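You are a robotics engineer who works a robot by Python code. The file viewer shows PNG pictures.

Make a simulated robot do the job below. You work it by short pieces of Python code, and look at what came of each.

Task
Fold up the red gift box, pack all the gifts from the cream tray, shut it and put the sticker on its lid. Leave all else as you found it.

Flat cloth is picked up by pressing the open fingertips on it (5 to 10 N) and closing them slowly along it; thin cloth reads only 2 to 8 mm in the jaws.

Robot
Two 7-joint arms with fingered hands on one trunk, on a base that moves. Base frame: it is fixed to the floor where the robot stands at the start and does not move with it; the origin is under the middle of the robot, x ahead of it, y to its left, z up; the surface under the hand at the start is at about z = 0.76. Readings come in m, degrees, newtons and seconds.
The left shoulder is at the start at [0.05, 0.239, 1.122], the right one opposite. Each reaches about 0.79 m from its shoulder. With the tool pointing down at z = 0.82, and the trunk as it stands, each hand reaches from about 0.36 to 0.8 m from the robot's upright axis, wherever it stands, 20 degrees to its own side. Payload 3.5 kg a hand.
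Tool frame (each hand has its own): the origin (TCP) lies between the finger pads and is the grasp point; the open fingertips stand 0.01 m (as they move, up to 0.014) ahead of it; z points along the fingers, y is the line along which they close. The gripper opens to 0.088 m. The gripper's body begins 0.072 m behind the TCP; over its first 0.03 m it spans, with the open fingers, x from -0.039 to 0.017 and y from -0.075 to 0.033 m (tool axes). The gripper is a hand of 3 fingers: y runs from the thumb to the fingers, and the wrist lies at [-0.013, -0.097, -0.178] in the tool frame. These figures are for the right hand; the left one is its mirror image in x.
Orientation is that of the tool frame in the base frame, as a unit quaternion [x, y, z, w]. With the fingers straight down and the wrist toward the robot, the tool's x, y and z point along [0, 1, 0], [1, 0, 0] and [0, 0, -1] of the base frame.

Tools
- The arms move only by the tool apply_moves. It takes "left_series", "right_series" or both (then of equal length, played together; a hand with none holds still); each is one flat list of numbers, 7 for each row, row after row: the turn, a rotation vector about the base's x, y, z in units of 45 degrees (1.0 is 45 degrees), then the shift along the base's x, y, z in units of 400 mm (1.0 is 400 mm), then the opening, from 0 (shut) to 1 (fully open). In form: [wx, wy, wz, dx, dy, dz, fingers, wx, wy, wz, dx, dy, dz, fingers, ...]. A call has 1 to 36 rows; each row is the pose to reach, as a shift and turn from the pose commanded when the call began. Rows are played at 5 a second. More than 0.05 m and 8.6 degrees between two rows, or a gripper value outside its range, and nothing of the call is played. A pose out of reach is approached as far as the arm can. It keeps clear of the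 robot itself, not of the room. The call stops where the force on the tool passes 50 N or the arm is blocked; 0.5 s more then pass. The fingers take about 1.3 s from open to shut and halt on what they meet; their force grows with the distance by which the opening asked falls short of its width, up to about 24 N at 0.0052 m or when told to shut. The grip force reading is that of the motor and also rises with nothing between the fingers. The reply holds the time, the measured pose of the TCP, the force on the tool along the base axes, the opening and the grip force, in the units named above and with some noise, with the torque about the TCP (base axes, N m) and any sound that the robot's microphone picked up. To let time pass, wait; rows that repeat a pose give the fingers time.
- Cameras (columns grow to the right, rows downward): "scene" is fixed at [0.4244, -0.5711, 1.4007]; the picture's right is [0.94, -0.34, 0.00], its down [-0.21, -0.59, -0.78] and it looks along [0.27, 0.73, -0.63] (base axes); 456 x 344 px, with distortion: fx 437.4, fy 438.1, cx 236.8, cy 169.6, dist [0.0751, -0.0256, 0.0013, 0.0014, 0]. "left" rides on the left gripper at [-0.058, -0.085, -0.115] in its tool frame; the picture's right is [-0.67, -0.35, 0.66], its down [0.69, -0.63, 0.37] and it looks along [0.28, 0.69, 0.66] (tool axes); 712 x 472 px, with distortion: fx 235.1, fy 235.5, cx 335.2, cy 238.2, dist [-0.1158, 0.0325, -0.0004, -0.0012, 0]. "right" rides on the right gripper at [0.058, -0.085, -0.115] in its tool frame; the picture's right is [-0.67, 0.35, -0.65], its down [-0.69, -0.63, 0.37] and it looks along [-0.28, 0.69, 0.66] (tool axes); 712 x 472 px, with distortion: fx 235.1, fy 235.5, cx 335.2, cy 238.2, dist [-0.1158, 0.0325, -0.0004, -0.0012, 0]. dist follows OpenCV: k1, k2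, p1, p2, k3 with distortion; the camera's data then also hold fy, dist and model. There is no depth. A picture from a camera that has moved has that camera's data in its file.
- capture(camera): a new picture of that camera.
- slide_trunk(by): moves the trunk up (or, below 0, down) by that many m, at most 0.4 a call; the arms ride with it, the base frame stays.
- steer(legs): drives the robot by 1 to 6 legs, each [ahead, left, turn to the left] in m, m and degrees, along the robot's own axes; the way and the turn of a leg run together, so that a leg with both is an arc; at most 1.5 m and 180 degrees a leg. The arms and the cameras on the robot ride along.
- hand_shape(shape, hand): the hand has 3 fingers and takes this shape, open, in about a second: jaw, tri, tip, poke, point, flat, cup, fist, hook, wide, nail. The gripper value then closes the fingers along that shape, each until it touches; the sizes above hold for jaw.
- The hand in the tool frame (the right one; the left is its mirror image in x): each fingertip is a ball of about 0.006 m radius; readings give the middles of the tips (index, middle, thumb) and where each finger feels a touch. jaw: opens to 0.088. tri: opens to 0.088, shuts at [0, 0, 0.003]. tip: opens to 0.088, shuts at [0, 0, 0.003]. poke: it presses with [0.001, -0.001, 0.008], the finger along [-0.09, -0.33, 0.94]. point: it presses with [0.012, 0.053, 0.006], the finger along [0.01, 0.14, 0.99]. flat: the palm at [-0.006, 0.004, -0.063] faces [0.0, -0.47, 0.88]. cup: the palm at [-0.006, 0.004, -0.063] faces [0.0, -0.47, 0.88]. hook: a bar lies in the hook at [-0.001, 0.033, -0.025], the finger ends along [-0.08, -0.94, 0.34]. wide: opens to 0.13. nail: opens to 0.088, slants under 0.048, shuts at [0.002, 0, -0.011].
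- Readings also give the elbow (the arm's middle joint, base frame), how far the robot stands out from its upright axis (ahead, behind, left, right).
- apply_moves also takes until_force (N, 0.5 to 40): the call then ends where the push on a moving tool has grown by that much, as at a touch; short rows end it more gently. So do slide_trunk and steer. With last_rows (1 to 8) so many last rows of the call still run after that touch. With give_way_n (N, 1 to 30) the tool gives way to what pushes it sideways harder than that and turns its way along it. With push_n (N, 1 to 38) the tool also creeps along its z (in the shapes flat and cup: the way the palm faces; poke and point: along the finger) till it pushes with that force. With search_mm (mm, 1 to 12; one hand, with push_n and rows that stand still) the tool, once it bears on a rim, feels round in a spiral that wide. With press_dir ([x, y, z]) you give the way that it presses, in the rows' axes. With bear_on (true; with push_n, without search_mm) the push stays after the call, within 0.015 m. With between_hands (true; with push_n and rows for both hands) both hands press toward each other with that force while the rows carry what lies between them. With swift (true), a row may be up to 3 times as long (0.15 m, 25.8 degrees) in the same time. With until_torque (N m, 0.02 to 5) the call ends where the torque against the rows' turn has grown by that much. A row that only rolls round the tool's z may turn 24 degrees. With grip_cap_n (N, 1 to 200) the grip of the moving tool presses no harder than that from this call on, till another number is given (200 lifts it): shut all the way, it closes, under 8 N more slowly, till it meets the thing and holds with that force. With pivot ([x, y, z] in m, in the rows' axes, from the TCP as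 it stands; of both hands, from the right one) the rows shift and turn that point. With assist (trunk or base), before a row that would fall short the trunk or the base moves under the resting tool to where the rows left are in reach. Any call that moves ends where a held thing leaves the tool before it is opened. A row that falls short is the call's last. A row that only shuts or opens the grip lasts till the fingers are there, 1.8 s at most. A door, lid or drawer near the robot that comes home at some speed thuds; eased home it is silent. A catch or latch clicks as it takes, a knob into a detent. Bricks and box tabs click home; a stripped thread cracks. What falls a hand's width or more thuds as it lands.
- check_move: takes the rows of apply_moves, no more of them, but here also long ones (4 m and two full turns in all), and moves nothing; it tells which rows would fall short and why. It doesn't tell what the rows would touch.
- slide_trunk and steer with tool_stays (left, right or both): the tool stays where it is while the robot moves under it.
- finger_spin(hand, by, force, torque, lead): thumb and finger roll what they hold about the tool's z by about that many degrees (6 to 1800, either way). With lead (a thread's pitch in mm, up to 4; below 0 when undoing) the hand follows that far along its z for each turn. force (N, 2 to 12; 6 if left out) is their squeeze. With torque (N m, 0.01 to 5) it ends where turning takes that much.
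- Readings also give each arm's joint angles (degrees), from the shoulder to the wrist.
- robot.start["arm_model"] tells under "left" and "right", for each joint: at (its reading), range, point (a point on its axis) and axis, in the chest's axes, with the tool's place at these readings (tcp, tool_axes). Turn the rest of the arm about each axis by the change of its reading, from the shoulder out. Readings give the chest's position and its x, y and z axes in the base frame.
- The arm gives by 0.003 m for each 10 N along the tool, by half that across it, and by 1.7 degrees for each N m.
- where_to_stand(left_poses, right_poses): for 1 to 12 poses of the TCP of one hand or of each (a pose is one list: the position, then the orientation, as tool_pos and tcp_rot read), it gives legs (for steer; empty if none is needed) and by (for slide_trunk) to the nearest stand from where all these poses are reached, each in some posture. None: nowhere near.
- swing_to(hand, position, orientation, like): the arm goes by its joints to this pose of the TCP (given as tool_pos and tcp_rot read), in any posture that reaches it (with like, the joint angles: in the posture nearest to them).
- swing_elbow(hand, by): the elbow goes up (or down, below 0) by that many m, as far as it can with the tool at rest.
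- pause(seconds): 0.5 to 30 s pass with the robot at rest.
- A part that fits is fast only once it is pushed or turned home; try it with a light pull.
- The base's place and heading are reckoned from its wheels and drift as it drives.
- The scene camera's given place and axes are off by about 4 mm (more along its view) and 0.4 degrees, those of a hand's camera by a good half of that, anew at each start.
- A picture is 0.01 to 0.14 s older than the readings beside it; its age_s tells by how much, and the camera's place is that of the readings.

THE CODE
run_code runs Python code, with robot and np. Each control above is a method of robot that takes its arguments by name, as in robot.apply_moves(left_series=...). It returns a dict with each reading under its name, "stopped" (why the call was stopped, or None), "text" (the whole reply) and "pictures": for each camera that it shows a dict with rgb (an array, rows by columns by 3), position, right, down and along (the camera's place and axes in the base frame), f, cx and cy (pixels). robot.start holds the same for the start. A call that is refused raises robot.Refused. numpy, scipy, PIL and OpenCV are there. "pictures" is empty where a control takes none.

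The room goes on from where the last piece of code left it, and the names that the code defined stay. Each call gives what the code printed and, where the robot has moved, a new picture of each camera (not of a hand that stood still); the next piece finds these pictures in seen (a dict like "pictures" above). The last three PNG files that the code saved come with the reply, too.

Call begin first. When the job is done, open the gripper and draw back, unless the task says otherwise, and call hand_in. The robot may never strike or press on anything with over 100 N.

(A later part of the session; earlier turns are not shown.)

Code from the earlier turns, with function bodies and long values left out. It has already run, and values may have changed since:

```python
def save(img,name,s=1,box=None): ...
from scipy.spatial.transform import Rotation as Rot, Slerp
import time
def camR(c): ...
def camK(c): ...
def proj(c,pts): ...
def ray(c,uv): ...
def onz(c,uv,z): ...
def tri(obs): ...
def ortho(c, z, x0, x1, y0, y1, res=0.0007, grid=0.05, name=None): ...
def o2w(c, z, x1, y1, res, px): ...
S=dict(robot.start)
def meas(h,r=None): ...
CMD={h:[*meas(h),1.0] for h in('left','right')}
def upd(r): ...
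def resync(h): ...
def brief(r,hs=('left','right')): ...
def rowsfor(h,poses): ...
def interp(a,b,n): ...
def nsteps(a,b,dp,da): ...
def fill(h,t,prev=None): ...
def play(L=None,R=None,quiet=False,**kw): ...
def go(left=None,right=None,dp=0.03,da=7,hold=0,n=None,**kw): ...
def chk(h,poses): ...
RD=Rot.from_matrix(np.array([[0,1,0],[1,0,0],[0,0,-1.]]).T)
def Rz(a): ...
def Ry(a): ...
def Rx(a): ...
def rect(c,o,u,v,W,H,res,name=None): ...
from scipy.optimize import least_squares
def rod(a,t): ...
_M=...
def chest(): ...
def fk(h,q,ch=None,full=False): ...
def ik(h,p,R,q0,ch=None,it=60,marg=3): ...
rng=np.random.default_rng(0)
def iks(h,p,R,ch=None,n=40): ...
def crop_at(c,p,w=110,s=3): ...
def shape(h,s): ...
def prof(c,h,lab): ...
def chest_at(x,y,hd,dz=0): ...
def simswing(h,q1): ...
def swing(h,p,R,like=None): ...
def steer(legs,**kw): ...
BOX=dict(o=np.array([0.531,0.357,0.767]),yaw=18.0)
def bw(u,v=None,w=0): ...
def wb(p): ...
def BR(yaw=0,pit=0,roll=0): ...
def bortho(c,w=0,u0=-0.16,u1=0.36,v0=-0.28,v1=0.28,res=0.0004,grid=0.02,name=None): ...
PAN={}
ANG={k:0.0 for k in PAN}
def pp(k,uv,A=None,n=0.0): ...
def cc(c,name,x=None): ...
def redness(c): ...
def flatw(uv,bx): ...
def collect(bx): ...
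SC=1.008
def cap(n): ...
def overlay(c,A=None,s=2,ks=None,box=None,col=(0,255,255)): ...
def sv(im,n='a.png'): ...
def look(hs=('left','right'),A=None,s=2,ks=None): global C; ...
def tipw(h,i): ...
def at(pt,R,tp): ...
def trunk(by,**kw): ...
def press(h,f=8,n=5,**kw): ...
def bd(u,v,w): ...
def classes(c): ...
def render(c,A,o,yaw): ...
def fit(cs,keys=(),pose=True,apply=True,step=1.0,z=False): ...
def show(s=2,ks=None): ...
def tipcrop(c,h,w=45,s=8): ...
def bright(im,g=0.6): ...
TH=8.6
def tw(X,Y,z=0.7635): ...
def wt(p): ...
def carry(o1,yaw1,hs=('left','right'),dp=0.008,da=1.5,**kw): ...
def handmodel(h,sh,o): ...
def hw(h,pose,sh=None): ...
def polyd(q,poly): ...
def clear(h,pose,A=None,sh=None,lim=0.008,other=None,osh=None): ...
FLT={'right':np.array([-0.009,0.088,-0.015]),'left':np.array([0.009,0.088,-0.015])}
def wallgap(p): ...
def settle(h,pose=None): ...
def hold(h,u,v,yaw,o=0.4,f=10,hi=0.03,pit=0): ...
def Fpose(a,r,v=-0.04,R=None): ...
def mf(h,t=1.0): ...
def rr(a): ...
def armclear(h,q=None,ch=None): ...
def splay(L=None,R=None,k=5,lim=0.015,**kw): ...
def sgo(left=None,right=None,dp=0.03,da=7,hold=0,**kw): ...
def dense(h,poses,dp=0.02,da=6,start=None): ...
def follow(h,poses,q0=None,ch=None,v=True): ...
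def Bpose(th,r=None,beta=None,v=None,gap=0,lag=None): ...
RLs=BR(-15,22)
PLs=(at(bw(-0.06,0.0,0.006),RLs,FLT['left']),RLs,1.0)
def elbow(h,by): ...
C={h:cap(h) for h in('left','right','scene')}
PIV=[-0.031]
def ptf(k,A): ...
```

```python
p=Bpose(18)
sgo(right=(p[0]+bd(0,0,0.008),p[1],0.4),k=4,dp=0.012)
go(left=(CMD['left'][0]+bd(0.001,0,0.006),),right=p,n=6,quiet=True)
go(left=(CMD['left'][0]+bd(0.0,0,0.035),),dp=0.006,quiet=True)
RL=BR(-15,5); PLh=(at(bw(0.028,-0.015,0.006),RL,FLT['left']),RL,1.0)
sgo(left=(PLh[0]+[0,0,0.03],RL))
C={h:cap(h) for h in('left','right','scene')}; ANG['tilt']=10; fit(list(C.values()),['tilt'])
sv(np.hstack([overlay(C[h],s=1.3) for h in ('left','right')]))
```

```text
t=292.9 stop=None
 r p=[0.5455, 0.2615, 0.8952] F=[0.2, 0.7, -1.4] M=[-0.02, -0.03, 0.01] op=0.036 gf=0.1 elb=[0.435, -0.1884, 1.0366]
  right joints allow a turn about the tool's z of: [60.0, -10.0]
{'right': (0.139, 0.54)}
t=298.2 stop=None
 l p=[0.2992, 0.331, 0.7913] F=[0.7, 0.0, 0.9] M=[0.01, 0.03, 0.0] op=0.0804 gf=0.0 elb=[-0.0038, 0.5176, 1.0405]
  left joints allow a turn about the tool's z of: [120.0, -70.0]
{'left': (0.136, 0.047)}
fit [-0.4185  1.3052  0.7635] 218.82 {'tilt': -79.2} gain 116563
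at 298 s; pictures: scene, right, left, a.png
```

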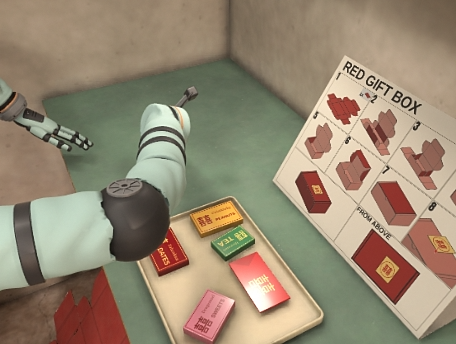

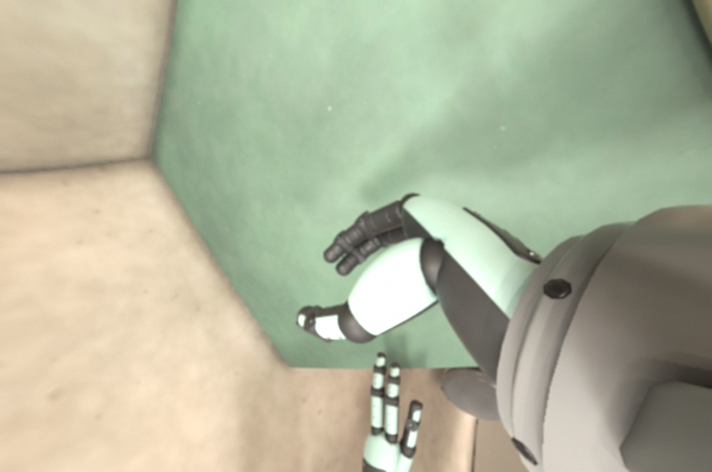

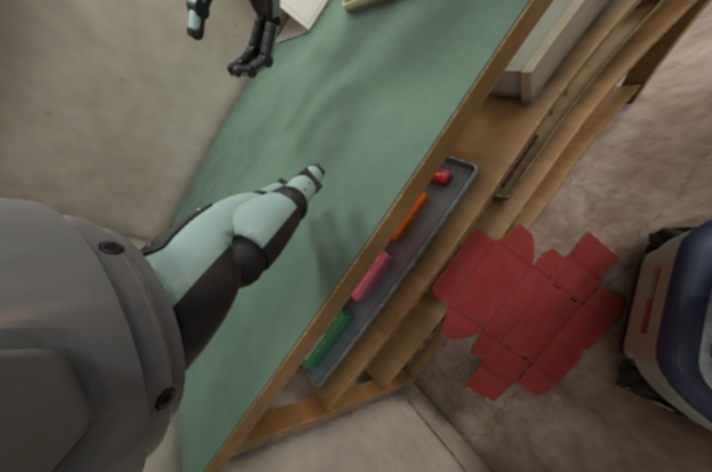

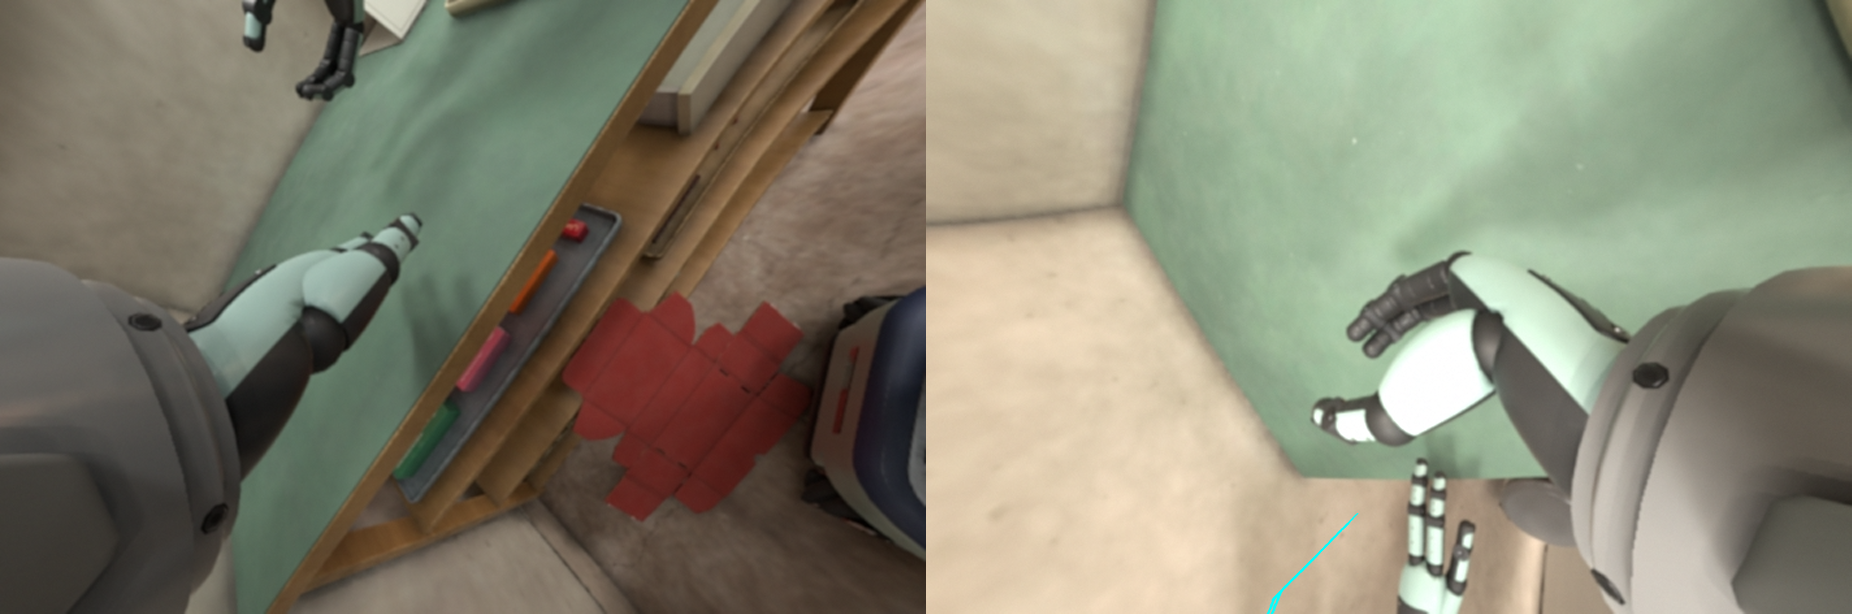

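```python
ANG['tilt']=0
BOX['o']=np.array([0.3598,0.3393,0.7635]); BOX['yaw']=9.5
print(S['text'])
cL=cap('left'); cS=cap('scene')
save(cL['rgb'],'a.png',4,(400,190,712,440))
ortho(cL,0.003,-0.2,0.7,-0.2,0.8,0.001,0.1,name='b.png');
```

```text
t: 298.2
left_tool_pos: [0.2992, 0.331, 0.7913]
left_tcp_rot: [0.739, 0.672, -0.03, -0.035]
left_wrist_force: [0.7, 0.0, 0.9]
left_moment: [0.01, 0.03, 0.0]
left_opening: 0.0804
left_finger_force: 0.0
left_shape: flat
left_fingertips: [[-0.0102, 0.08, -0.0208], [0.0093, 0.0888, -0.016], [-0.0338, 0.0471, -0.0397]]
left_joint angles: [80.3, 71.2, -73.3, 122.8, 76.0, -64.9, 64.9]
left_elbow: [-0.0038, 0.5176, 1.0405]
right_tool_pos: [0.5459, 0.2617, 0.8859]
right_tcp_rot: [-0.686, -0.153, -0.059, 0.709]
right_wrist_force: [-0.2, 0.0, 0.3]
right_moment: [0.0, -0.03, 0.01]
right_opening: 0.036
right_finger_force: 0.1
right_shape: jaw
right_fingertips: [[0.0047, 0.0241, 0.0029], [-0.0085, 0.0235, 0.0032], [0.0, -0.0249, 0.002]]
right_joint angles: [91.3, 51.4, -79.7, 81.6, 113.6, -27.4, 144.8]
right_elbow: [0.4328, -0.1878, 1.0349]
left joints allow a turn about the tool's z of: [120.0, -70.0]
trunk travel left (down, up): [-0.138, 0.317]
robot x, y, heading: [-0.074, -0.0339, 27.1]
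stands out: [0.708, 0.261, 0.527, 0.441]
chest position: [-0.026, -0.0081, 1.0499]
chest axes: [[0.858, 0.4373, -0.2694], [-0.4542, 0.8909, -0.0003], [0.2398, 0.1226, 0.963]]
at 298 s; pictures: a.png, b.png
```

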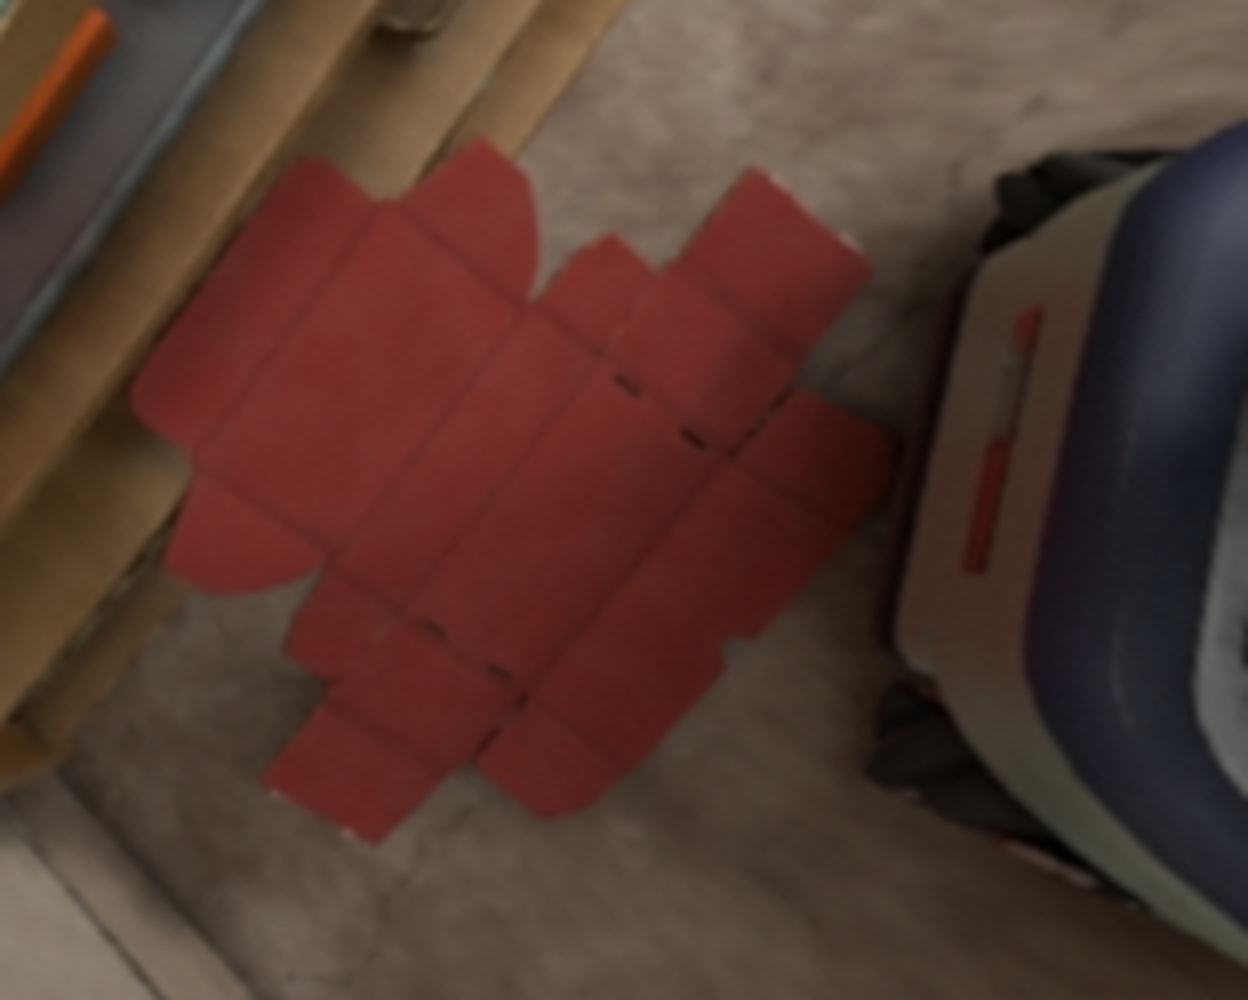

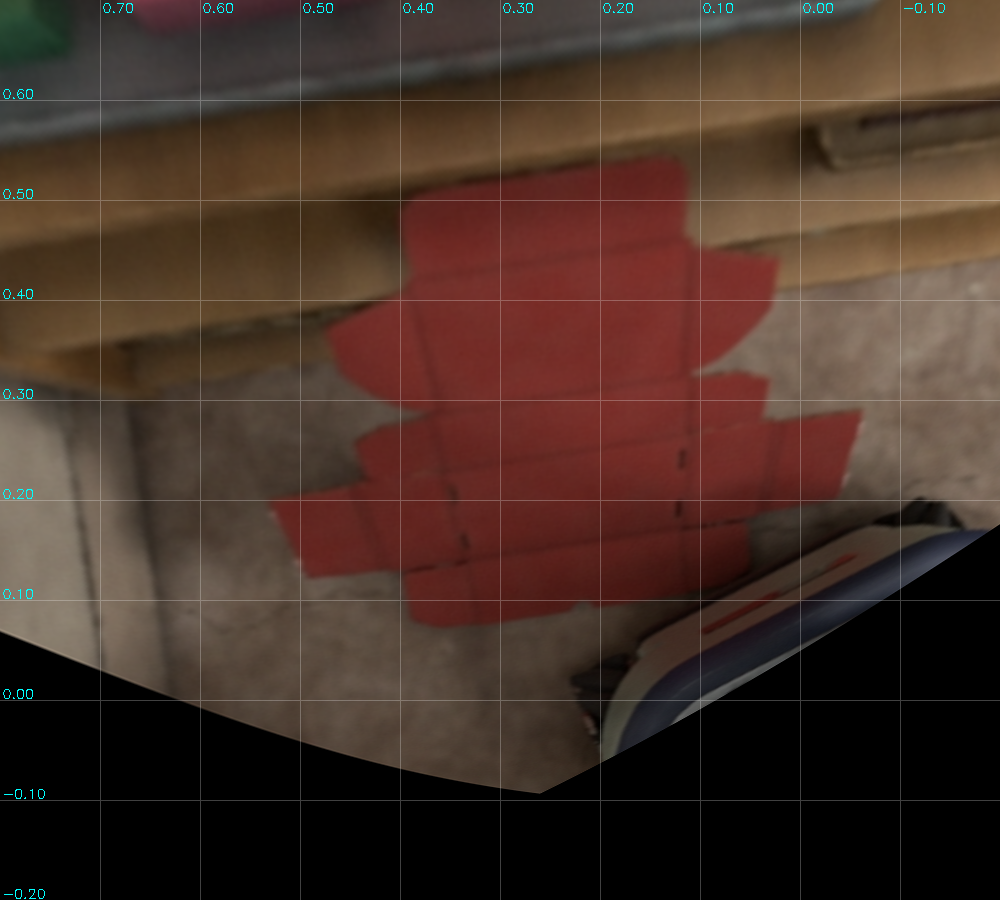

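```python
pts=[('IR',(63,-258),(755,168)),('IR',(-63,-258),(872,268)),('IL',(63,258),(262,780)),('IL',(-63,258),(374,843)),
('base',(68.5,-105),(603,352)),('base',(-68.5,-105),(730,460)),('base',(-68.5,105),(520,697)),('base',(68.5,105),(400,610)),
('lid',(142,-95.5),(531,303)),('lid',(142,95.5),(328,557)),('lid',(275,-95),(381,203)),('lid',(275,95),(193,465)),
('DR',(247,-160),(480,138)),('DL',(247,160),(165,566)),('eFR',(-123,-169),(895,437)),('eFL',(-123,169),(548,817)),('F',(-140,-105),(853,523)),('F',(-140,105),(625,772)),('T',(335,-85),(305,157)),('T',(335,85),(133,390))]
A0={k:0.0 for k in ANG}
def fres(x):
    A=dict(A0,F=x[6],B=x[7],lid=x[8],T=x[9]); Q=Rot.from_euler('ZYX',x[3:6],degrees=True)
    W=np.array([x[:3]+Q.apply(pp(k,np.array(uv)*SC,A)) for k,uv,_ in pts]); m=(np.array([q for *_,q in pts])+0.5)/4-0.5+[400,190]
    return np.r_[(proj(cL,W)-m).ravel(),x[7:10]/10]
sol=least_squares(fres,[0.2,0.23,0.1,8,-45,0,28,0,0,0],x_scale='jac'); FX=sol.x; print(FX.round(3),np.abs(sol.fun).max())
FA=dict(A0,F=FX[6],B=FX[7],lid=FX[8],T=FX[9]); FQ=Rot.from_euler('ZYX',FX[3:6],degrees=True)
for k,uv,_ in pts:
    w=FX[:3]+FQ.apply(pp(k,np.array(uv)*SC,FA)); print(k,uv,w.round(3),wt(w).round(3))
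```

```text
[ 2.010e-01  2.340e-01  7.600e-02  8.700e+00 -5.173e+01 -1.500e-02
  3.424e+01  1.414e+00 -5.760e-01 -4.055e+00] 2.331992574223932
IR (63, -258) [ 0.279 -0.017  0.126] [ 0.274 -0.059  0.126]
IR (-63, -258) [ 0.202 -0.029  0.026] [ 0.195 -0.059  0.026]
IL (63, 258) [0.201 0.497 0.126] [0.273 0.462 0.126]
IL (-63, 258) [0.123 0.485 0.026] [0.194 0.461 0.026]
base (68.5, -105) [0.26  0.136 0.13 ] [0.277 0.096 0.13 ]
base (-68.5, -105) [0.175 0.123 0.022] [0.191 0.095 0.022]
base (-68.5, 105) [0.143 0.332 0.022] [0.191 0.307 0.022]
base (68.5, 105) [0.228 0.345 0.13 ] [0.277 0.307 0.13 ]
lid (142, -95.5) [0.302 0.152 0.19 ] [0.321 0.105 0.19 ]
lid (142, 95.5) [0.273 0.342 0.19 ] [0.321 0.298 0.19 ]
lid (275, -95) [0.383 0.165 0.296] [0.403 0.106 0.296]
lid (275, 95) [0.354 0.354 0.296] [0.403 0.297 0.296]
DR (247, -160) [0.375 0.098 0.274] [0.386 0.04  0.274]
DL (247, 160) [0.327 0.416 0.274] [0.385 0.363 0.274]
eFR (-123, -169) [0.133 0.051 0.005] [0.139 0.031 0.005]
eFL (-123, 169) [0.082 0.388 0.005] [0.139 0.372 0.005]
F (-140, -105) [0.107 0.113 0.   ] [0.123 0.095 0.   ]
F (-140, 105) [0.075 0.322 0.   ] [0.122 0.307 0.   ]
T (335, -85) [0.421 0.181 0.341] [0.443 0.116 0.341]
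T (335, 85) [0.395 0.35  0.341] [0.443 0.287 0.341]
at 298 s; pictures: none, as the robot has not moved
```

```python
def ptf(k,A):
    par,hp,d,_=PAN[k]
    if par is None:
        return rod(np.array([0,-1.,0]),np.radians(A.get('tilt',0)))@rod(np.array([1.,0,0]),np.radians(A.get('roll',0))),np.zeros(3)
    R,t=ptf(par,A); hp=np.array([hp[0],hp[1],0])/1000; ax=np.array([d[1],-d[0],0.])
    Q=rod(ax,np.radians(A.get(k,0))); return R@Q,t+R@(hp-Q@hp)
ANG.update(FA); ANG['tilt']=-FX[4]; ANG['roll']=FX[5]; BOX['o']=FX[:3].copy(); BOX['yaw']=FX[3]
def TR(yaw=0,pit=0,roll=0): return Rz(TH+yaw)*Ry(pit)*Rx(roll)*RD
shape('left','jaw')
sgo(left=(tw(0.36,0.33,1.0),TR(-20,10)),right=(tw(0.52,0.0,1.05),TR(30,20),0.4))
print(S['right_joint angles'],S['left_joint angles'])
trunk(-0.135,tool_stays='both')
```

```text
t=305.1 stop=None
 l p=[0.305, 0.3794, 1.0005] F=[0.9, -0.5, 0.2] M=[-0.03, -0.03, 0.01] op=0.0862 gf=0.1 elb=[-0.0184, 0.5092, 1.1443]
 r p=[0.5124, 0.0769, 1.0507] F=[0.3, -0.3, 0.7] M=[-0.01, 0.04, -0.02] op=0.036 gf=0.0 elb=[0.4116, -0.2142, 1.1673]
  left joints allow a turn about the tool's z of: [60.0, -120.0] | right joints allow a turn about the tool's z of: [70.0, -60.0]
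{'left': (0.335, 0.053), 'right': (0.302, 0.6)}
[115.8, 62.1, -69.7, 85.3, 133.7, -113.8, 76.6] [105.0, 79.2, -66.6, 108.4, 125.4, -87.0, 43.0]
t=307.8 stop=None
 l p=[0.3047, 0.3795, 1.0007] F=[0.2, -0.2, -0.2] M=[0.0, 0.0, 0.02] op=0.0862 gf=0.0 elb=[0.0395, 0.5206, 1.0282]
 r p=[0.5113, 0.077, 1.0519] F=[-0.7, -0.6, -0.1] M=[0.01, 0.01, -0.02] op=0.036 gf=0.1 elb=[0.4165, -0.1826, 1.094]
[0.0372, 0.0242, 0.8879] [[0.7661, 0.3903, -0.5107], [-0.4541, 0.8909, -0.0003], [0.4549, 0.2321, 0.8598]] [-0.003, 0.452] [145.0, 82.3, -63.4, 100.1, 155.2, -120.3, 62.2] [162.9, 64.4, -86.2, 72.9, 164.0, -136.1, 86.6] gap 0.121
at 308 s; pictures: scene, right, left
```

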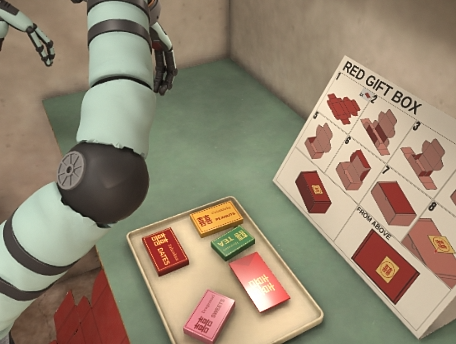

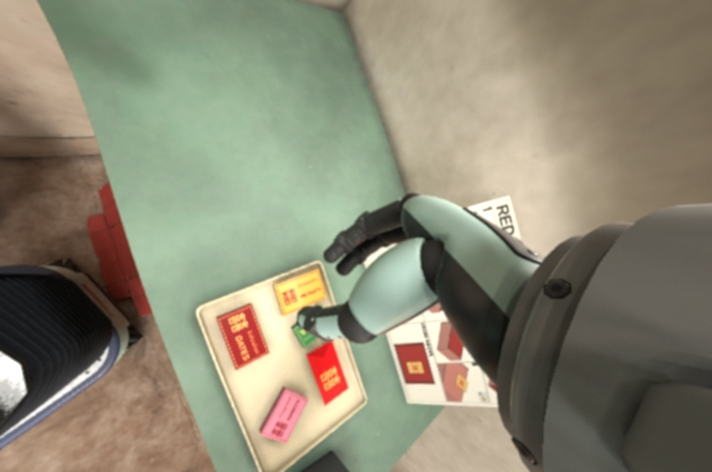

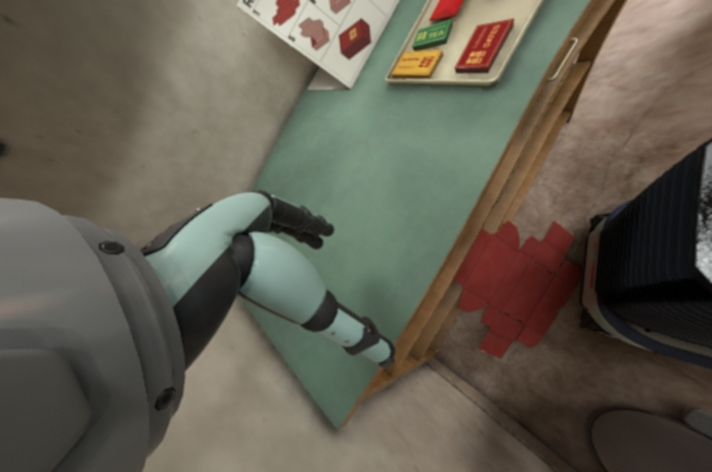

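```python
cL2=cap('left')
for h in('left','right'): print(h,wt(fk(h,S[h+'_joint angles'],full=True)[2][1]).round(3))
def planeR(k,A=None):
    return Rz(BOX['yaw'])*Rot.from_matrix(ptf(k,ANG if A is None else A)[0])
RSIDE=Rot.from_matrix(np.array([[1,0,0],[0,0,-1],[0,1,0.]]).T)  # tool x=+u, y=-n, z=+v
def Gpose(beta,gam,u=200,v=-122,o=0.45,back=0):
    R=planeR('DR')*Rz(beta)*Rx(-gam)*RSIDE
    return (bw(pp('DR',(u,v),None,-1.5))-R.apply([0,0,back+0.003]),R,o)
print(wt(Gpose(0,0)[0]),wt(Gpose(0,0)[1].apply([0,0,1])),wt(Gpose(20,20)[1].apply([0,0,1])))
for beta in(0,10,20,30):
    for gam in(0,10,20):
        g=Gpose(beta,gam); so=iks('right',g[0],g[1],n=25)
        print(beta,gam,[(round(m_),q.round().astype(int).tolist(),wt(pts[3]).round(2).tolist()) for m_,q,pts in so[:2]])
save(cL2['rgb'],'a.png',4,(400,140,712,400))
```

```text
left [0.026 0.253 0.894]
right [ 0.167 -0.183  0.898]
[0.35719971 0.07660804 0.23379678] [-1.54485901e-03  9.99998794e-01 -1.57901971e-04] [ 0.07488628  0.88306583 -0.46323513]
0 0 []
0 10 [(26, [38, 8, -59, 28, -119, -45, -66], [0.2, -0.18, 0.57]), (26, [36, 7, -50, 28, -131, -43, -63], [0.2, -0.18, 0.57])]
0 20 [(36, [44, 13, -87, 40, -61, -55, -90], [0.23, -0.19, 0.57]), (36, [40, 13, -76, 40, 81, 50, 61], [0.22, -0.19, 0.57])]
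10 0 [(28, [49, 16, -93, 30, -98, -47, -60], [0.26, -0.19, 0.58]), (28, [45, 15, -78, 30, -116, -43, -58], [0.25, -0.19, 0.58])]
10 10 [(42, [45, 19, -84, 45, -80, -41, -91], [0.25, -0.21, 0.58]), (42, [51, 19, -98, 45, 90, 49, 67], [0.27, -0.2, 0.59])]
10 20 [(42, [43, 19, -81, 51, 98, 46, 43], [0.24, -0.21, 0.58]), (41, [42, 18, -78, 51, -61, -45, -114], [0.24, -0.22, 0.57])]
20 0 [(43, [55, 23, -101, 45, -84, -37, -79], [0.3, -0.21, 0.6]), (43, [48, 23, -84, 45, 60, 29, 87], [0.28, -0.22, 0.59])]
20 10 [(45, [39, 22, -67, 54, -83, -22, -120], [0.24, -0.24, 0.58]), (42, [34, 19, -53, 54, -100, -15, -119], [0.21, -0.24, 0.57])]
20 20 [(46, [50, 23, -92, 59, 116, 48, 28], [0.28, -0.22, 0.59]), (44, [55, 22, -103, 59, -31, -54, -119], [0.3, -0.2, 0.6])]
30 0 [(48, [43, 25, -65, 54, 37, 6, 100], [0.26, -0.24, 0.59]), (48, [42, 25, -63, 54, 28, 6, 108], [0.26, -0.24, 0.58])]
30 10 [(44, [59, 27, -103, 61, -40, -37, -127], [0.32, -0.21, 0.61]), (39, [30, 16, -40, 60, 1, -8, 116], [0.19, -0.24, 0.57])]
30 20 [(38, [39, 23, -67, 64, 126, 34, -6], [0.24, -0.24, 0.58]), (38, [44, 24, -75, 64, 126, 39, 0], [0.26, -0.24, 0.58])]
at 308 s; pictures: a.png
```

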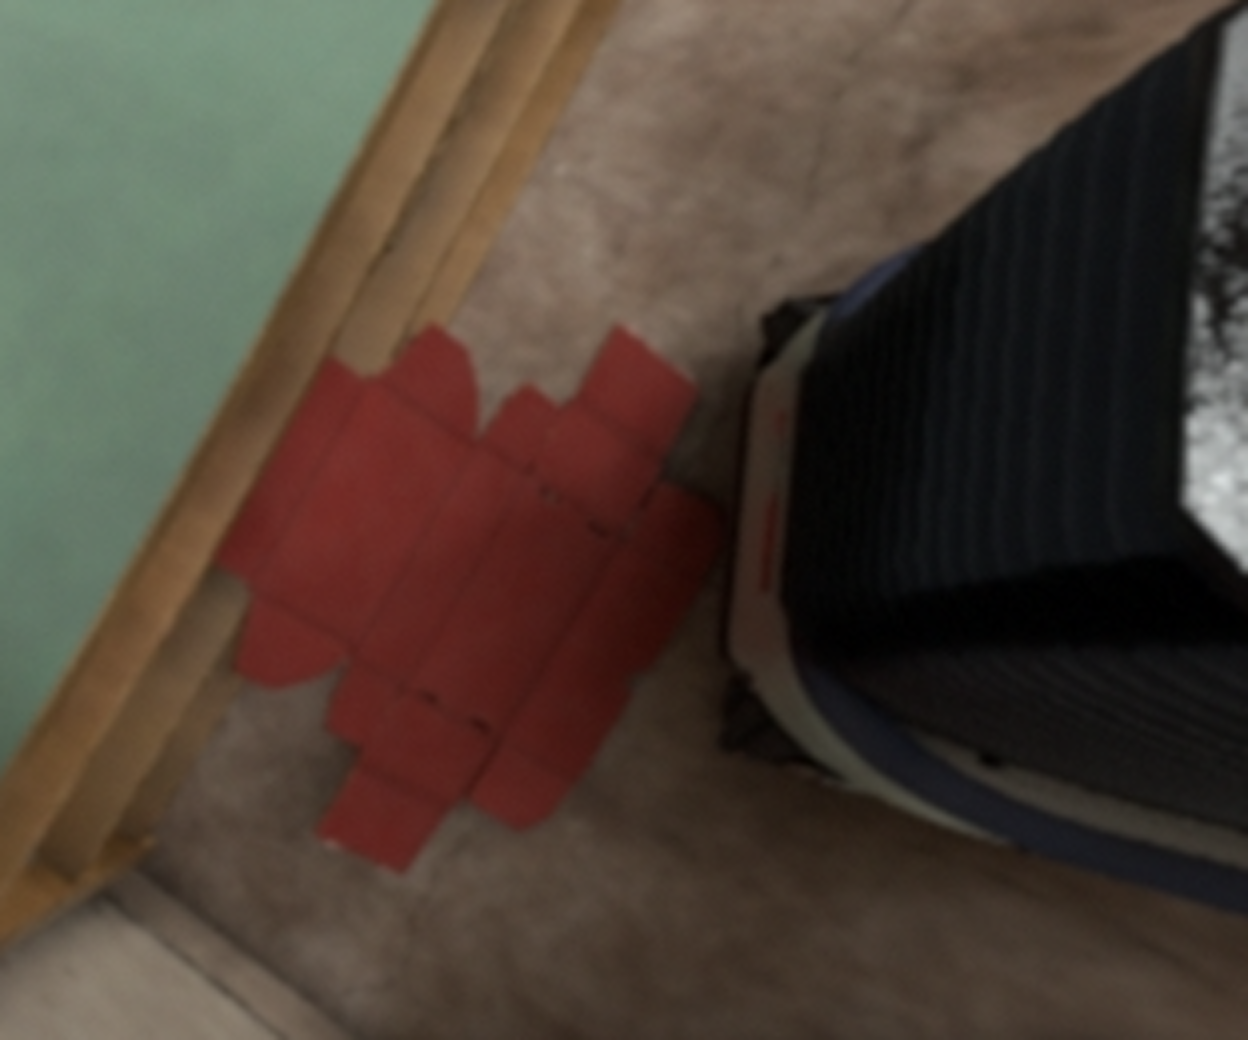

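```python
_HS={}
def handsub(h,sh,o):
    key=(h,sh,round(o,2))
    if key not in _HS:
        nm,Pm,r=handmodel(h,sh,o); keep=[i for i in range(len(r)) if nm[i] in('flange','wrist','cam') or i%3==0 or i==len(r)-1 or nm[i]!=nm[min(i+1,len(r)-1)]]
        _HS[key]=(nm[keep],Pm[keep],r[keep]+0.002)
    return _HS[key]
ZT=Rz(-TH).as_matrix()
def boxd(T,lo,hi): return np.linalg.norm(np.maximum(np.maximum(np.array(lo)-T,T-np.array(hi)),0),axis=1)
OBS=[((0.372,-0.55,0.0),(1.0,0.62,0.765)),((0.42,-0.36,0.7),(0.69,0.0,0.80)),((0.40,-0.52,0.7),(0.62,-0.33,0.87)),((0.335,-0.35,0.62),(0.4,0.02,0.74)),((0.76,-0.45,0.7),(1,0.03,1.05))]
def armsph(h,q,ch):
    p,RR_,pts,_=fk(h,q,ch,True)
    A=np.r_[[(pts[2]+pts[3])/2],np.linspace(pts[3],pts[4],3),np.linspace(pts[4],pts[5],4)[1:],[pts[6]]]; r=np.array([.06,.07,.065,.06,.055,.052,.05,.05])
    nm,Pm,rh=handsub(h,S[h+'_shape'],CMD[h][2])
    return np.r_[A,p+Pm@RR_.T],np.r_[r,rh]
def cdist(h,q,ch,blank=True,parts=False):
    W,r=armsph(h,q,ch); T=W@ZT.T
    d={'unit':min((boxd(T,*b)-r).min() for b in OBS),'wall':(0.62-T[:,1]-r).min(),'floor':(T[:,2]-r).min()}
    x,y,hd=S['robot x, y, heading']; B=(W-[x,y,0])@Rz(hd).as_matrix(); cb=(ch[0]-[x,y,0])@Rz(hd).as_matrix()
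    d['base']=(boxd(B,(-0.235,-0.2,0),(0.235,0.2,0.30))-r).min()
    zz=np.clip(B[1:,2],0.3,cb[2]+0.2); cx=np.interp(zz,[0.3,cb[2]-0.25,cb[2],cb[2]+0.2],[0,cb[0]*0.2,cb[0],cb[0]*1.7])
    d['torso']=(np.linalg.norm(B[1:]-np.c_[cx,0*cx,zz],axis=1)-0.14-r[1:]).min()
    if blank:
        q_=(W-BOX['o'])@Rz(BOX['yaw']).as_matrix(); R_,t_=ptf('base',ANG); l=q_@R_
        d['blank']=min((boxd(l,(-0.14,-0.17,-0.005),(0.345,0.17,0.03))-r).min(),(boxd(l,(-0.07,-0.265,-0.005),(0.07,0.265,0.005))-r).min())
    return {k:round(float(v),3) for k,v in d.items()} if parts else min(d.values())
def plan(h,q0,q1,mg=0.02,iters=3000,blank=True):
    ch=chest(); m=_M[h]; lo=m['rg'][:,0]+5; hi=m['rg'][:,1]-5; wgt=np.array([1,1,.7,.7,.35,.35,.2])
    mg=min(mg,cdist(h,q0,ch,blank)-0.002,cdist(h,q1,ch,blank)-0.002)
    def free(a,b):
        n=int(np.abs((b-a)*wgt).max()/3)+1
        return all(cdist(h,a+(b-a)*t,ch,blank)>mg for t in np.linspace(0,1,n+1)[1:])
    q0=np.array(q0,float);q1=np.array(q1,float); path=None
    if free(q0,q1): return [q0,q1]
    Ta=([q0],[-1]);Tb=([q1],[-1]); sw=False
    def ext(T,q):
        i=int(np.argmin(np.linalg.norm((np.array(T[0])-q)*wgt,axis=1))); a=T[0][i]; d=np.linalg.norm((q-a)*wgt); b=q if d<20 else a+(q-a)*20/d
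        if free(a,b): T[0].append(b);T[1].append(i); return (2 if d<20 else 1)
        return 0
    for it in range(iters):
        q=rng.uniform(lo,hi); 
        if rng.random()<0.6: t=rng.random(); q=np.clip(q0+(q1-q0)*t+rng.normal(0,30,7),lo,hi)
        if ext(Ta,q):
            tq=Ta[0][-1]; s=1
            while s==1: s=ext(Tb,tq)
            if s==2:
                def br(T):
                    i=len(T[0])-1;o=[]
                    while i>=0:o.append(T[0][i]);i=T[1][i]
                    return o
                path=br(Ta)[::-1]+br(Tb)[1:]
                if sw: path=path[::-1]
                break
        Ta,Tb=Tb,Ta; sw=not sw
    if path is None: return None
    for _ in range(150):
        if len(path)<3: break
        i,j=sorted(rng.choice(len(path),2,replace=False))
        if j-i>1 and free(path[i],path[j]): path=path[:i+1]+path[j:]
    return path
def showpath(h,path):
    ch=chest()
    for a,b in zip(path[:-1],path[1:]):
        for t in(0.33,0.66,1):
            q=a+(b-a)*t; p,_,pts,_=fk(h,q,ch,True); print(q.round().astype(int),'tcp',wt(p).round(2),'elb',wt(pts[3]).round(2),cdist(h,q,ch,parts=True))
def runpath(h,path,step=22,blank=True):
    wgt=np.array([1,1,.7,.7,.4,.4,.3])
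    for a,b in zip(path[:-1],path[1:]):
        n=int(np.abs((b-a)*wgt).max()/step)+1
        for t in np.linspace(0,1,n+1)[1:]:
            q=a+(b-a)*t; p,RR_=fk(h,q)
            r=robot.swing_to(hand=h,position=[float(x) for x in p],orientation=[float(x) for x in Rot.from_matrix(RR_).as_quat()],like=[float(x) for x in q]); upd(r); resync(h)
            e=np.abs(np.array(S[h+'_joint angles'])-q).max(); c=cdist(h,S[h+'_joint angles'],chest(),blank)
            if r['stopped'] or e>12 or c<0.003:
                brief(r); print(q.round(),S[h+'_joint angles'],c); raise RuntimeError('path halt')
    brief(r,[h]); print(S[h+'_joint angles'],cdist(h,S[h+'_joint angles'],chest(),blank,True))
RLc=TR(-35,0); so=iks('left',tw(0.2,0.36,0.45),RLc,n=80)
so=[(cdist('left',q,chest()),m_,q) for m_,q,_ in so]; so.sort(key=lambda x:-min(x[0],0.05)-x[1]/1000)
for c,m_,q in so[:5]: print(round(c,3),round(m_),q.round())
print(cdist('left',S['left_joint angles'],chest(),parts=True),cdist('right',S['right_joint angles'],chest(),parts=True))
t0=time.time(); PATHL=plan('left',S['left_joint angles'],so[0][2],0.03); print(time.time()-t0); showpath('left',PATHL)
```

```text
0.107 19 [ -1.  49.  -1. 125.  77. -60. -20.]
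0.104 19 [ -1.  49.  -2. 125.  76. -59. -20.]
0.112 19 [ -0.  33.   8. 125.  80. -77. -25.]
0.112 19 [  0.  31.   9. 125.  80. -79. -25.]
0.066 19 [ -0.  60.  -9. 125.  73. -47. -16.]
{'unit': 0.22, 'wall': 0.043, 'floor': 0.919, 'base': 0.643, 'torso': 0.13, 'blank': 0.62} {'unit': 0.146, 'wall': 0.57, 'floor': 0.964, 'base': 0.677, 'torso': 0.179, 'blank': 0.657}
1.0464777946472168
[ 133   78  -60  112  150 -107   59] tcp [0.35 0.26 0.92] elb [0.15 0.51 1.  ] {'unit': 0.129, 'wall': 0.043, 'floor': 0.894, 'base': 0.624, 'torso': 0.101, 'blank': 0.53}
[122  73 -58 125 146 -93  56] tcp [0.31 0.19 0.84] elb [0.18 0.51 0.96] {'unit': 0.056, 'wall': 0.042, 'floor': 0.816, 'base': 0.563, 'torso': 0.083, 'blank': 0.457}
[110  68 -55 137 141 -79  53] tcp [0.23 0.14 0.79] elb [0.19 0.51 0.91] {'unit': 0.085, 'wall': 0.043, 'floor': 0.765, 'base': 0.483, 'torso': 0.052, 'blank': 0.43}
[108  65 -67 136 131 -76  38] tcp [0.24 0.14 0.72] elb [0.21 0.5  0.89] {'unit': 0.061, 'wall': 0.052, 'floor': 0.694, 'base': 0.414, 'torso': 0.088, 'blank': 0.365}
[106  61 -79 135 121 -73  23] tcp [0.23 0.16 0.65] elb [0.22 0.49 0.87] {'unit': 0.037, 'wall': 0.061, 'floor': 0.62, 'base': 0.34, 'torso': 0.119, 'blank': 0.31}
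[103  57 -92 133 111 -70   7] tcp [0.21 0.18 0.58] elb [0.23 0.48 0.85] {'unit': 0.037, 'wall': 0.071, 'floor': 0.549, 'base': 0.263, 'torso': 0.144, 'blank': 0.28}
[ 69  54 -62 130 100 -66  -2] tcp [0.24 0.12 0.56] elb [0.15 0.49 0.72] {'unit': 0.042, 'wall': 0.061, 'floor': 0.547, 'base': 0.272, 'torso': 0.157, 'blank': 0.255}
[ 34  52 -32 127  88 -63 -11] tcp [0.27 0.18 0.52] elb [0.01 0.48 0.66] {'unit': 0.055, 'wall': 0.072, 'floor': 0.5, 'base': 0.25, 'torso': 0.196, 'blank': 0.195}
[ -1  49  -1 125  77 -60 -20] tcp [0.2  0.36 0.45] elb [-0.15  0.44  0.69] {'unit': 0.112, 'wall': 0.107, 'floor': 0.44, 'base': 0.215, 'torso': 0.245, 'blank': 0.183}
at 308 s; pictures: none, as the robot has not moved
```

```python
runpath('left',PATHL)
C={'left':cap('left')}; sv(overlay(C['left'],s=2))
rect(C['left'],tw(0.385,0.62,0.8),tw(0,-1,0),[0,0,-1],1.2,0.8,0.001,'b.png');
```

```text
t=318.3 stop=None
 l p=[0.1426, 0.3876, 0.448] F=[-0.2, -0.4, -0.8] M=[0.0, 0.02, -0.01] op=0.0862 gf=0.2 elb=[-0.2178, 0.428, 0.6952]
[-1.4, 51.5, -2.6, 124.9, 76.0, -56.4, -19.5] {'unit': 0.113, 'wall': 0.095, 'floor': 0.439, 'base': 0.214, 'torso': 0.245, 'blank': 0.183}
at 318 s; pictures: scene, left, a.png, b.png
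```

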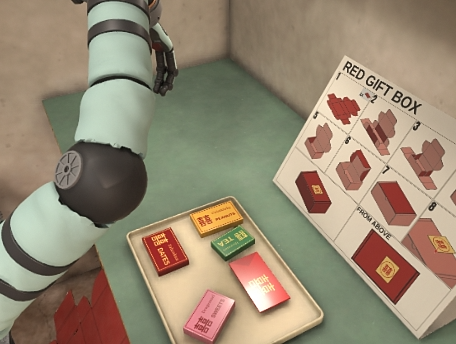

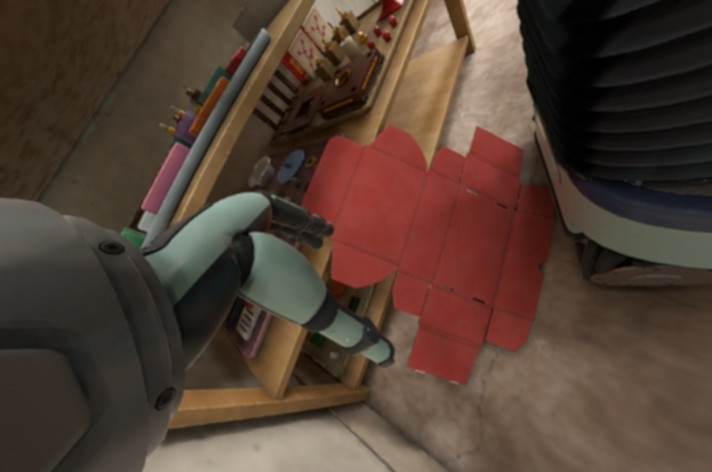

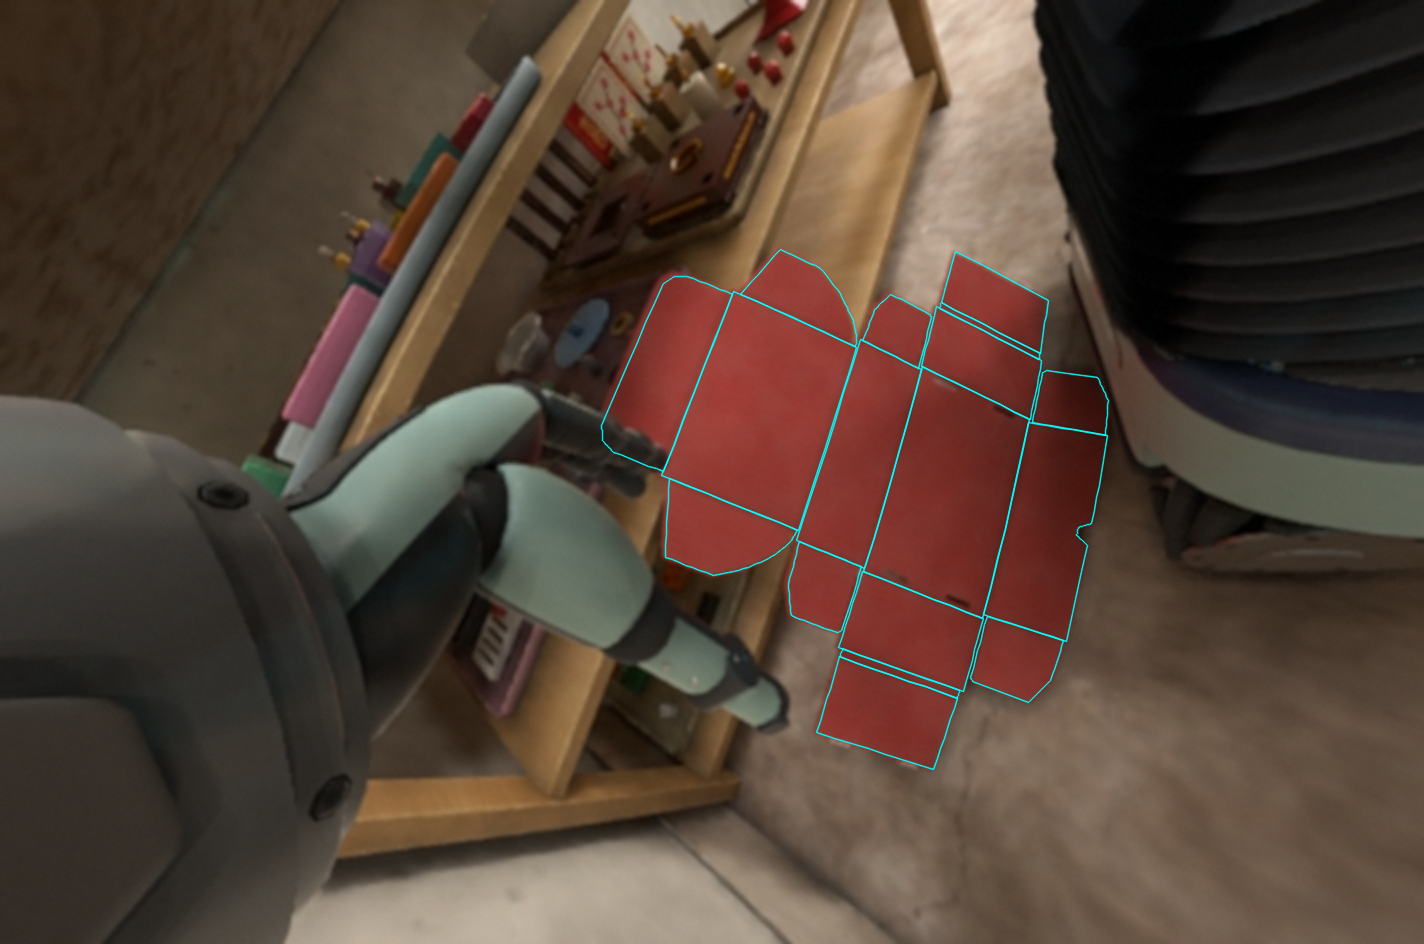

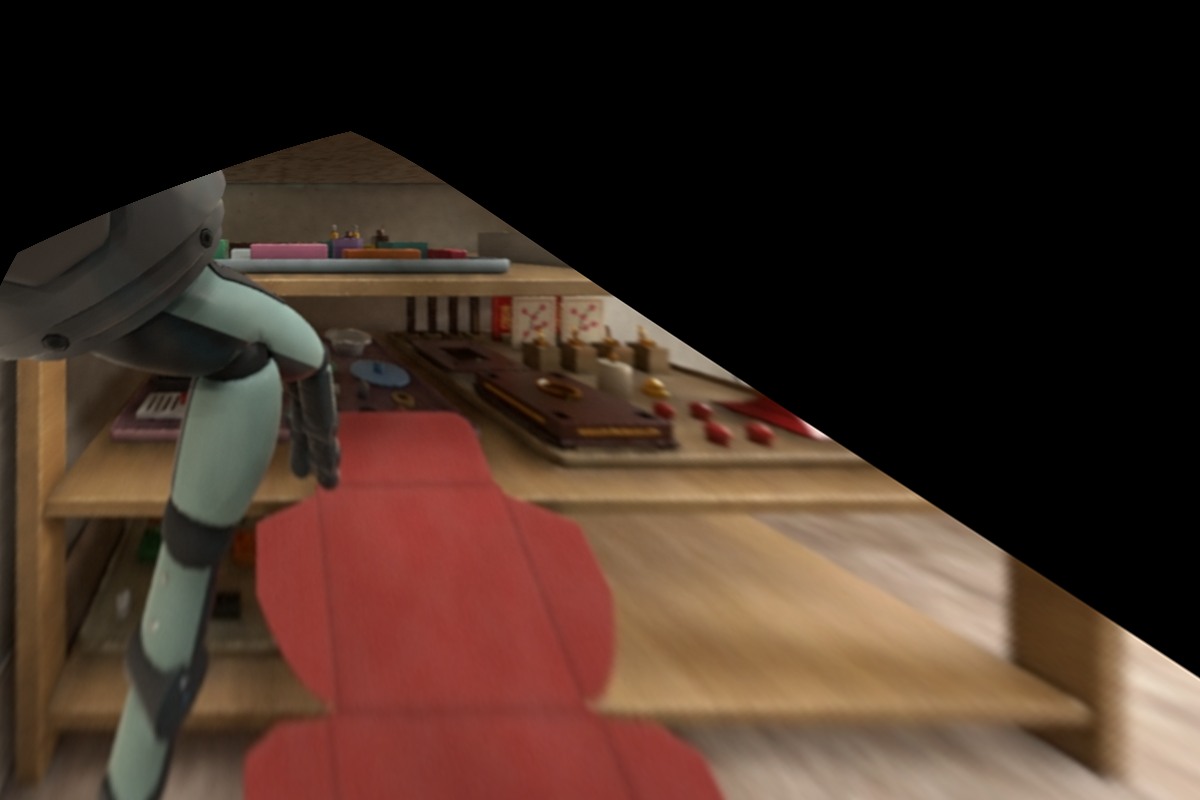

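```python
def shelfclear(h,pose):
    nm,W,r=hw(h,pose); T=W@ZT.T
    return [round(float((boxd(T,(0.388,-0.55,z0),(1,0.6,z1))-r).min()),3) for z0,z1 in((0.07,0.10),(0.275,0.31),(0.495,0.53))]
for back in(0.07,0.04,0.0):
    g=Gpose(12,10,back=back); print(back,wt(g[0]).round(3),{k:v for k,v in clear('right',g,lim=0.012).items() if 'table' not in k},shelfclear('right',g))
g=Gpose(12,10,back=0.075); pre=(g[0]+tw(-0.05,0,0.03),g[1],0.45)
so=iks('right',pre[0],pre[1],n=120)
so=[(cdist('right',q,chest()),m_,q) for m_,q,_ in so]; so.sort(key=lambda x:-min(x[0],0.03)-x[1]/1000)
for c,m_,q in so[:14]: print(round(c,3),round(m_),q.round(),cdist('right',q,chest(),parts=True))
```

```text
0.07 [0.356 0.009 0.253] {} [0.12, 0.006, 0.113]
0.04 [0.357 0.038 0.245] {} [0.112, 0.012, 0.12]
0.0 [0.357 0.077 0.235] {} [0.101, 0.018, 0.129]
0.014 60 [ 27.  37. -67.  78.  82.  34.  45.] {'unit': 0.017, 'wall': 0.601, 'floor': 0.25, 'base': 0.014, 'torso': 0.128, 'blank': 0.025}
0.013 57 [ 21.  34. -57.  78.  75.  26.  49.] {'unit': 0.017, 'wall': 0.601, 'floor': 0.25, 'base': 0.013, 'torso': 0.128, 'blank': 0.025}
0.013 56 [  29.   38.  -71.   78.  -76.  -37. -116.] {'unit': 0.017, 'wall': 0.601, 'floor': 0.25, 'base': 0.013, 'torso': 0.128, 'blank': 0.025}
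0.013 54 [ 17.  31. -50.  78.  69.  21.  52.] {'unit': 0.017, 'wall': 0.601, 'floor': 0.25, 'base': 0.013, 'torso': 0.128, 'blank': 0.025}
0.013 54 [  17.   31.  -50.   78. -101.  -21. -117.] {'unit': 0.018, 'wall': 0.601, 'floor': 0.25, 'base': 0.013, 'torso': 0.128, 'blank': 0.025}
0.013 54 [ 17.  31. -50.  78.  69.  20.  53.] {'unit': 0.017, 'wall': 0.601, 'floor': 0.25, 'base': 0.013, 'torso': 0.128, 'blank': 0.025}
0.013 54 [  20.   33.  -55.   78.  -93.  -25. -118.] {'unit': 0.017, 'wall': 0.601, 'floor': 0.25, 'base': 0.013, 'torso': 0.128, 'blank': 0.025}
0.006 61 [  38.   39.  -85.   78.  -65.  -48. -111.] {'unit': 0.006, 'wall': 0.601, 'floor': 0.25, 'base': 0.013, 'torso': 0.128, 'blank': 0.025}
0.013 54 [  20.   33.  -56.   78.  -92.  -25. -118.] {'unit': 0.017, 'wall': 0.601, 'floor': 0.25, 'base': 0.013, 'torso': 0.128, 'blank': 0.025}
0.013 53 [  16.   30.  -49.   78. -103.  -19. -116.] {'unit': 0.017, 'wall': 0.601, 'floor': 0.25, 'base': 0.013, 'torso': 0.128, 'blank': 0.025}
0.013 51 [ 14.  28. -44.  78.  59.  16.  60.] {'unit': 0.017, 'wall': 0.601, 'floor': 0.25, 'base': 0.013, 'torso': 0.128, 'blank': 0.025}
0.014 42 [  8.  19. -29.  77.  -7.   9. 117.] {'unit': 0.018, 'wall': 0.601, 'floor': 0.25, 'base': 0.014, 'torso': 0.114, 'blank': 0.025}
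0.014 42 [  8.  19. -29.  77. -10.   9. 120.] {'unit': 0.017, 'wall': 0.601, 'floor': 0.25, 'base': 0.014, 'torso': 0.113, 'blank': 0.025}
0.013 42 [  8.  19. -28.  77. -15.   9. 124.] {'unit': 0.017, 'wall': 0.601, 'floor': 0.25, 'base': 0.013, 'torso': 0.112, 'blank': 0.025}
at 318 s; pictures: none, as the robot has not moved
```

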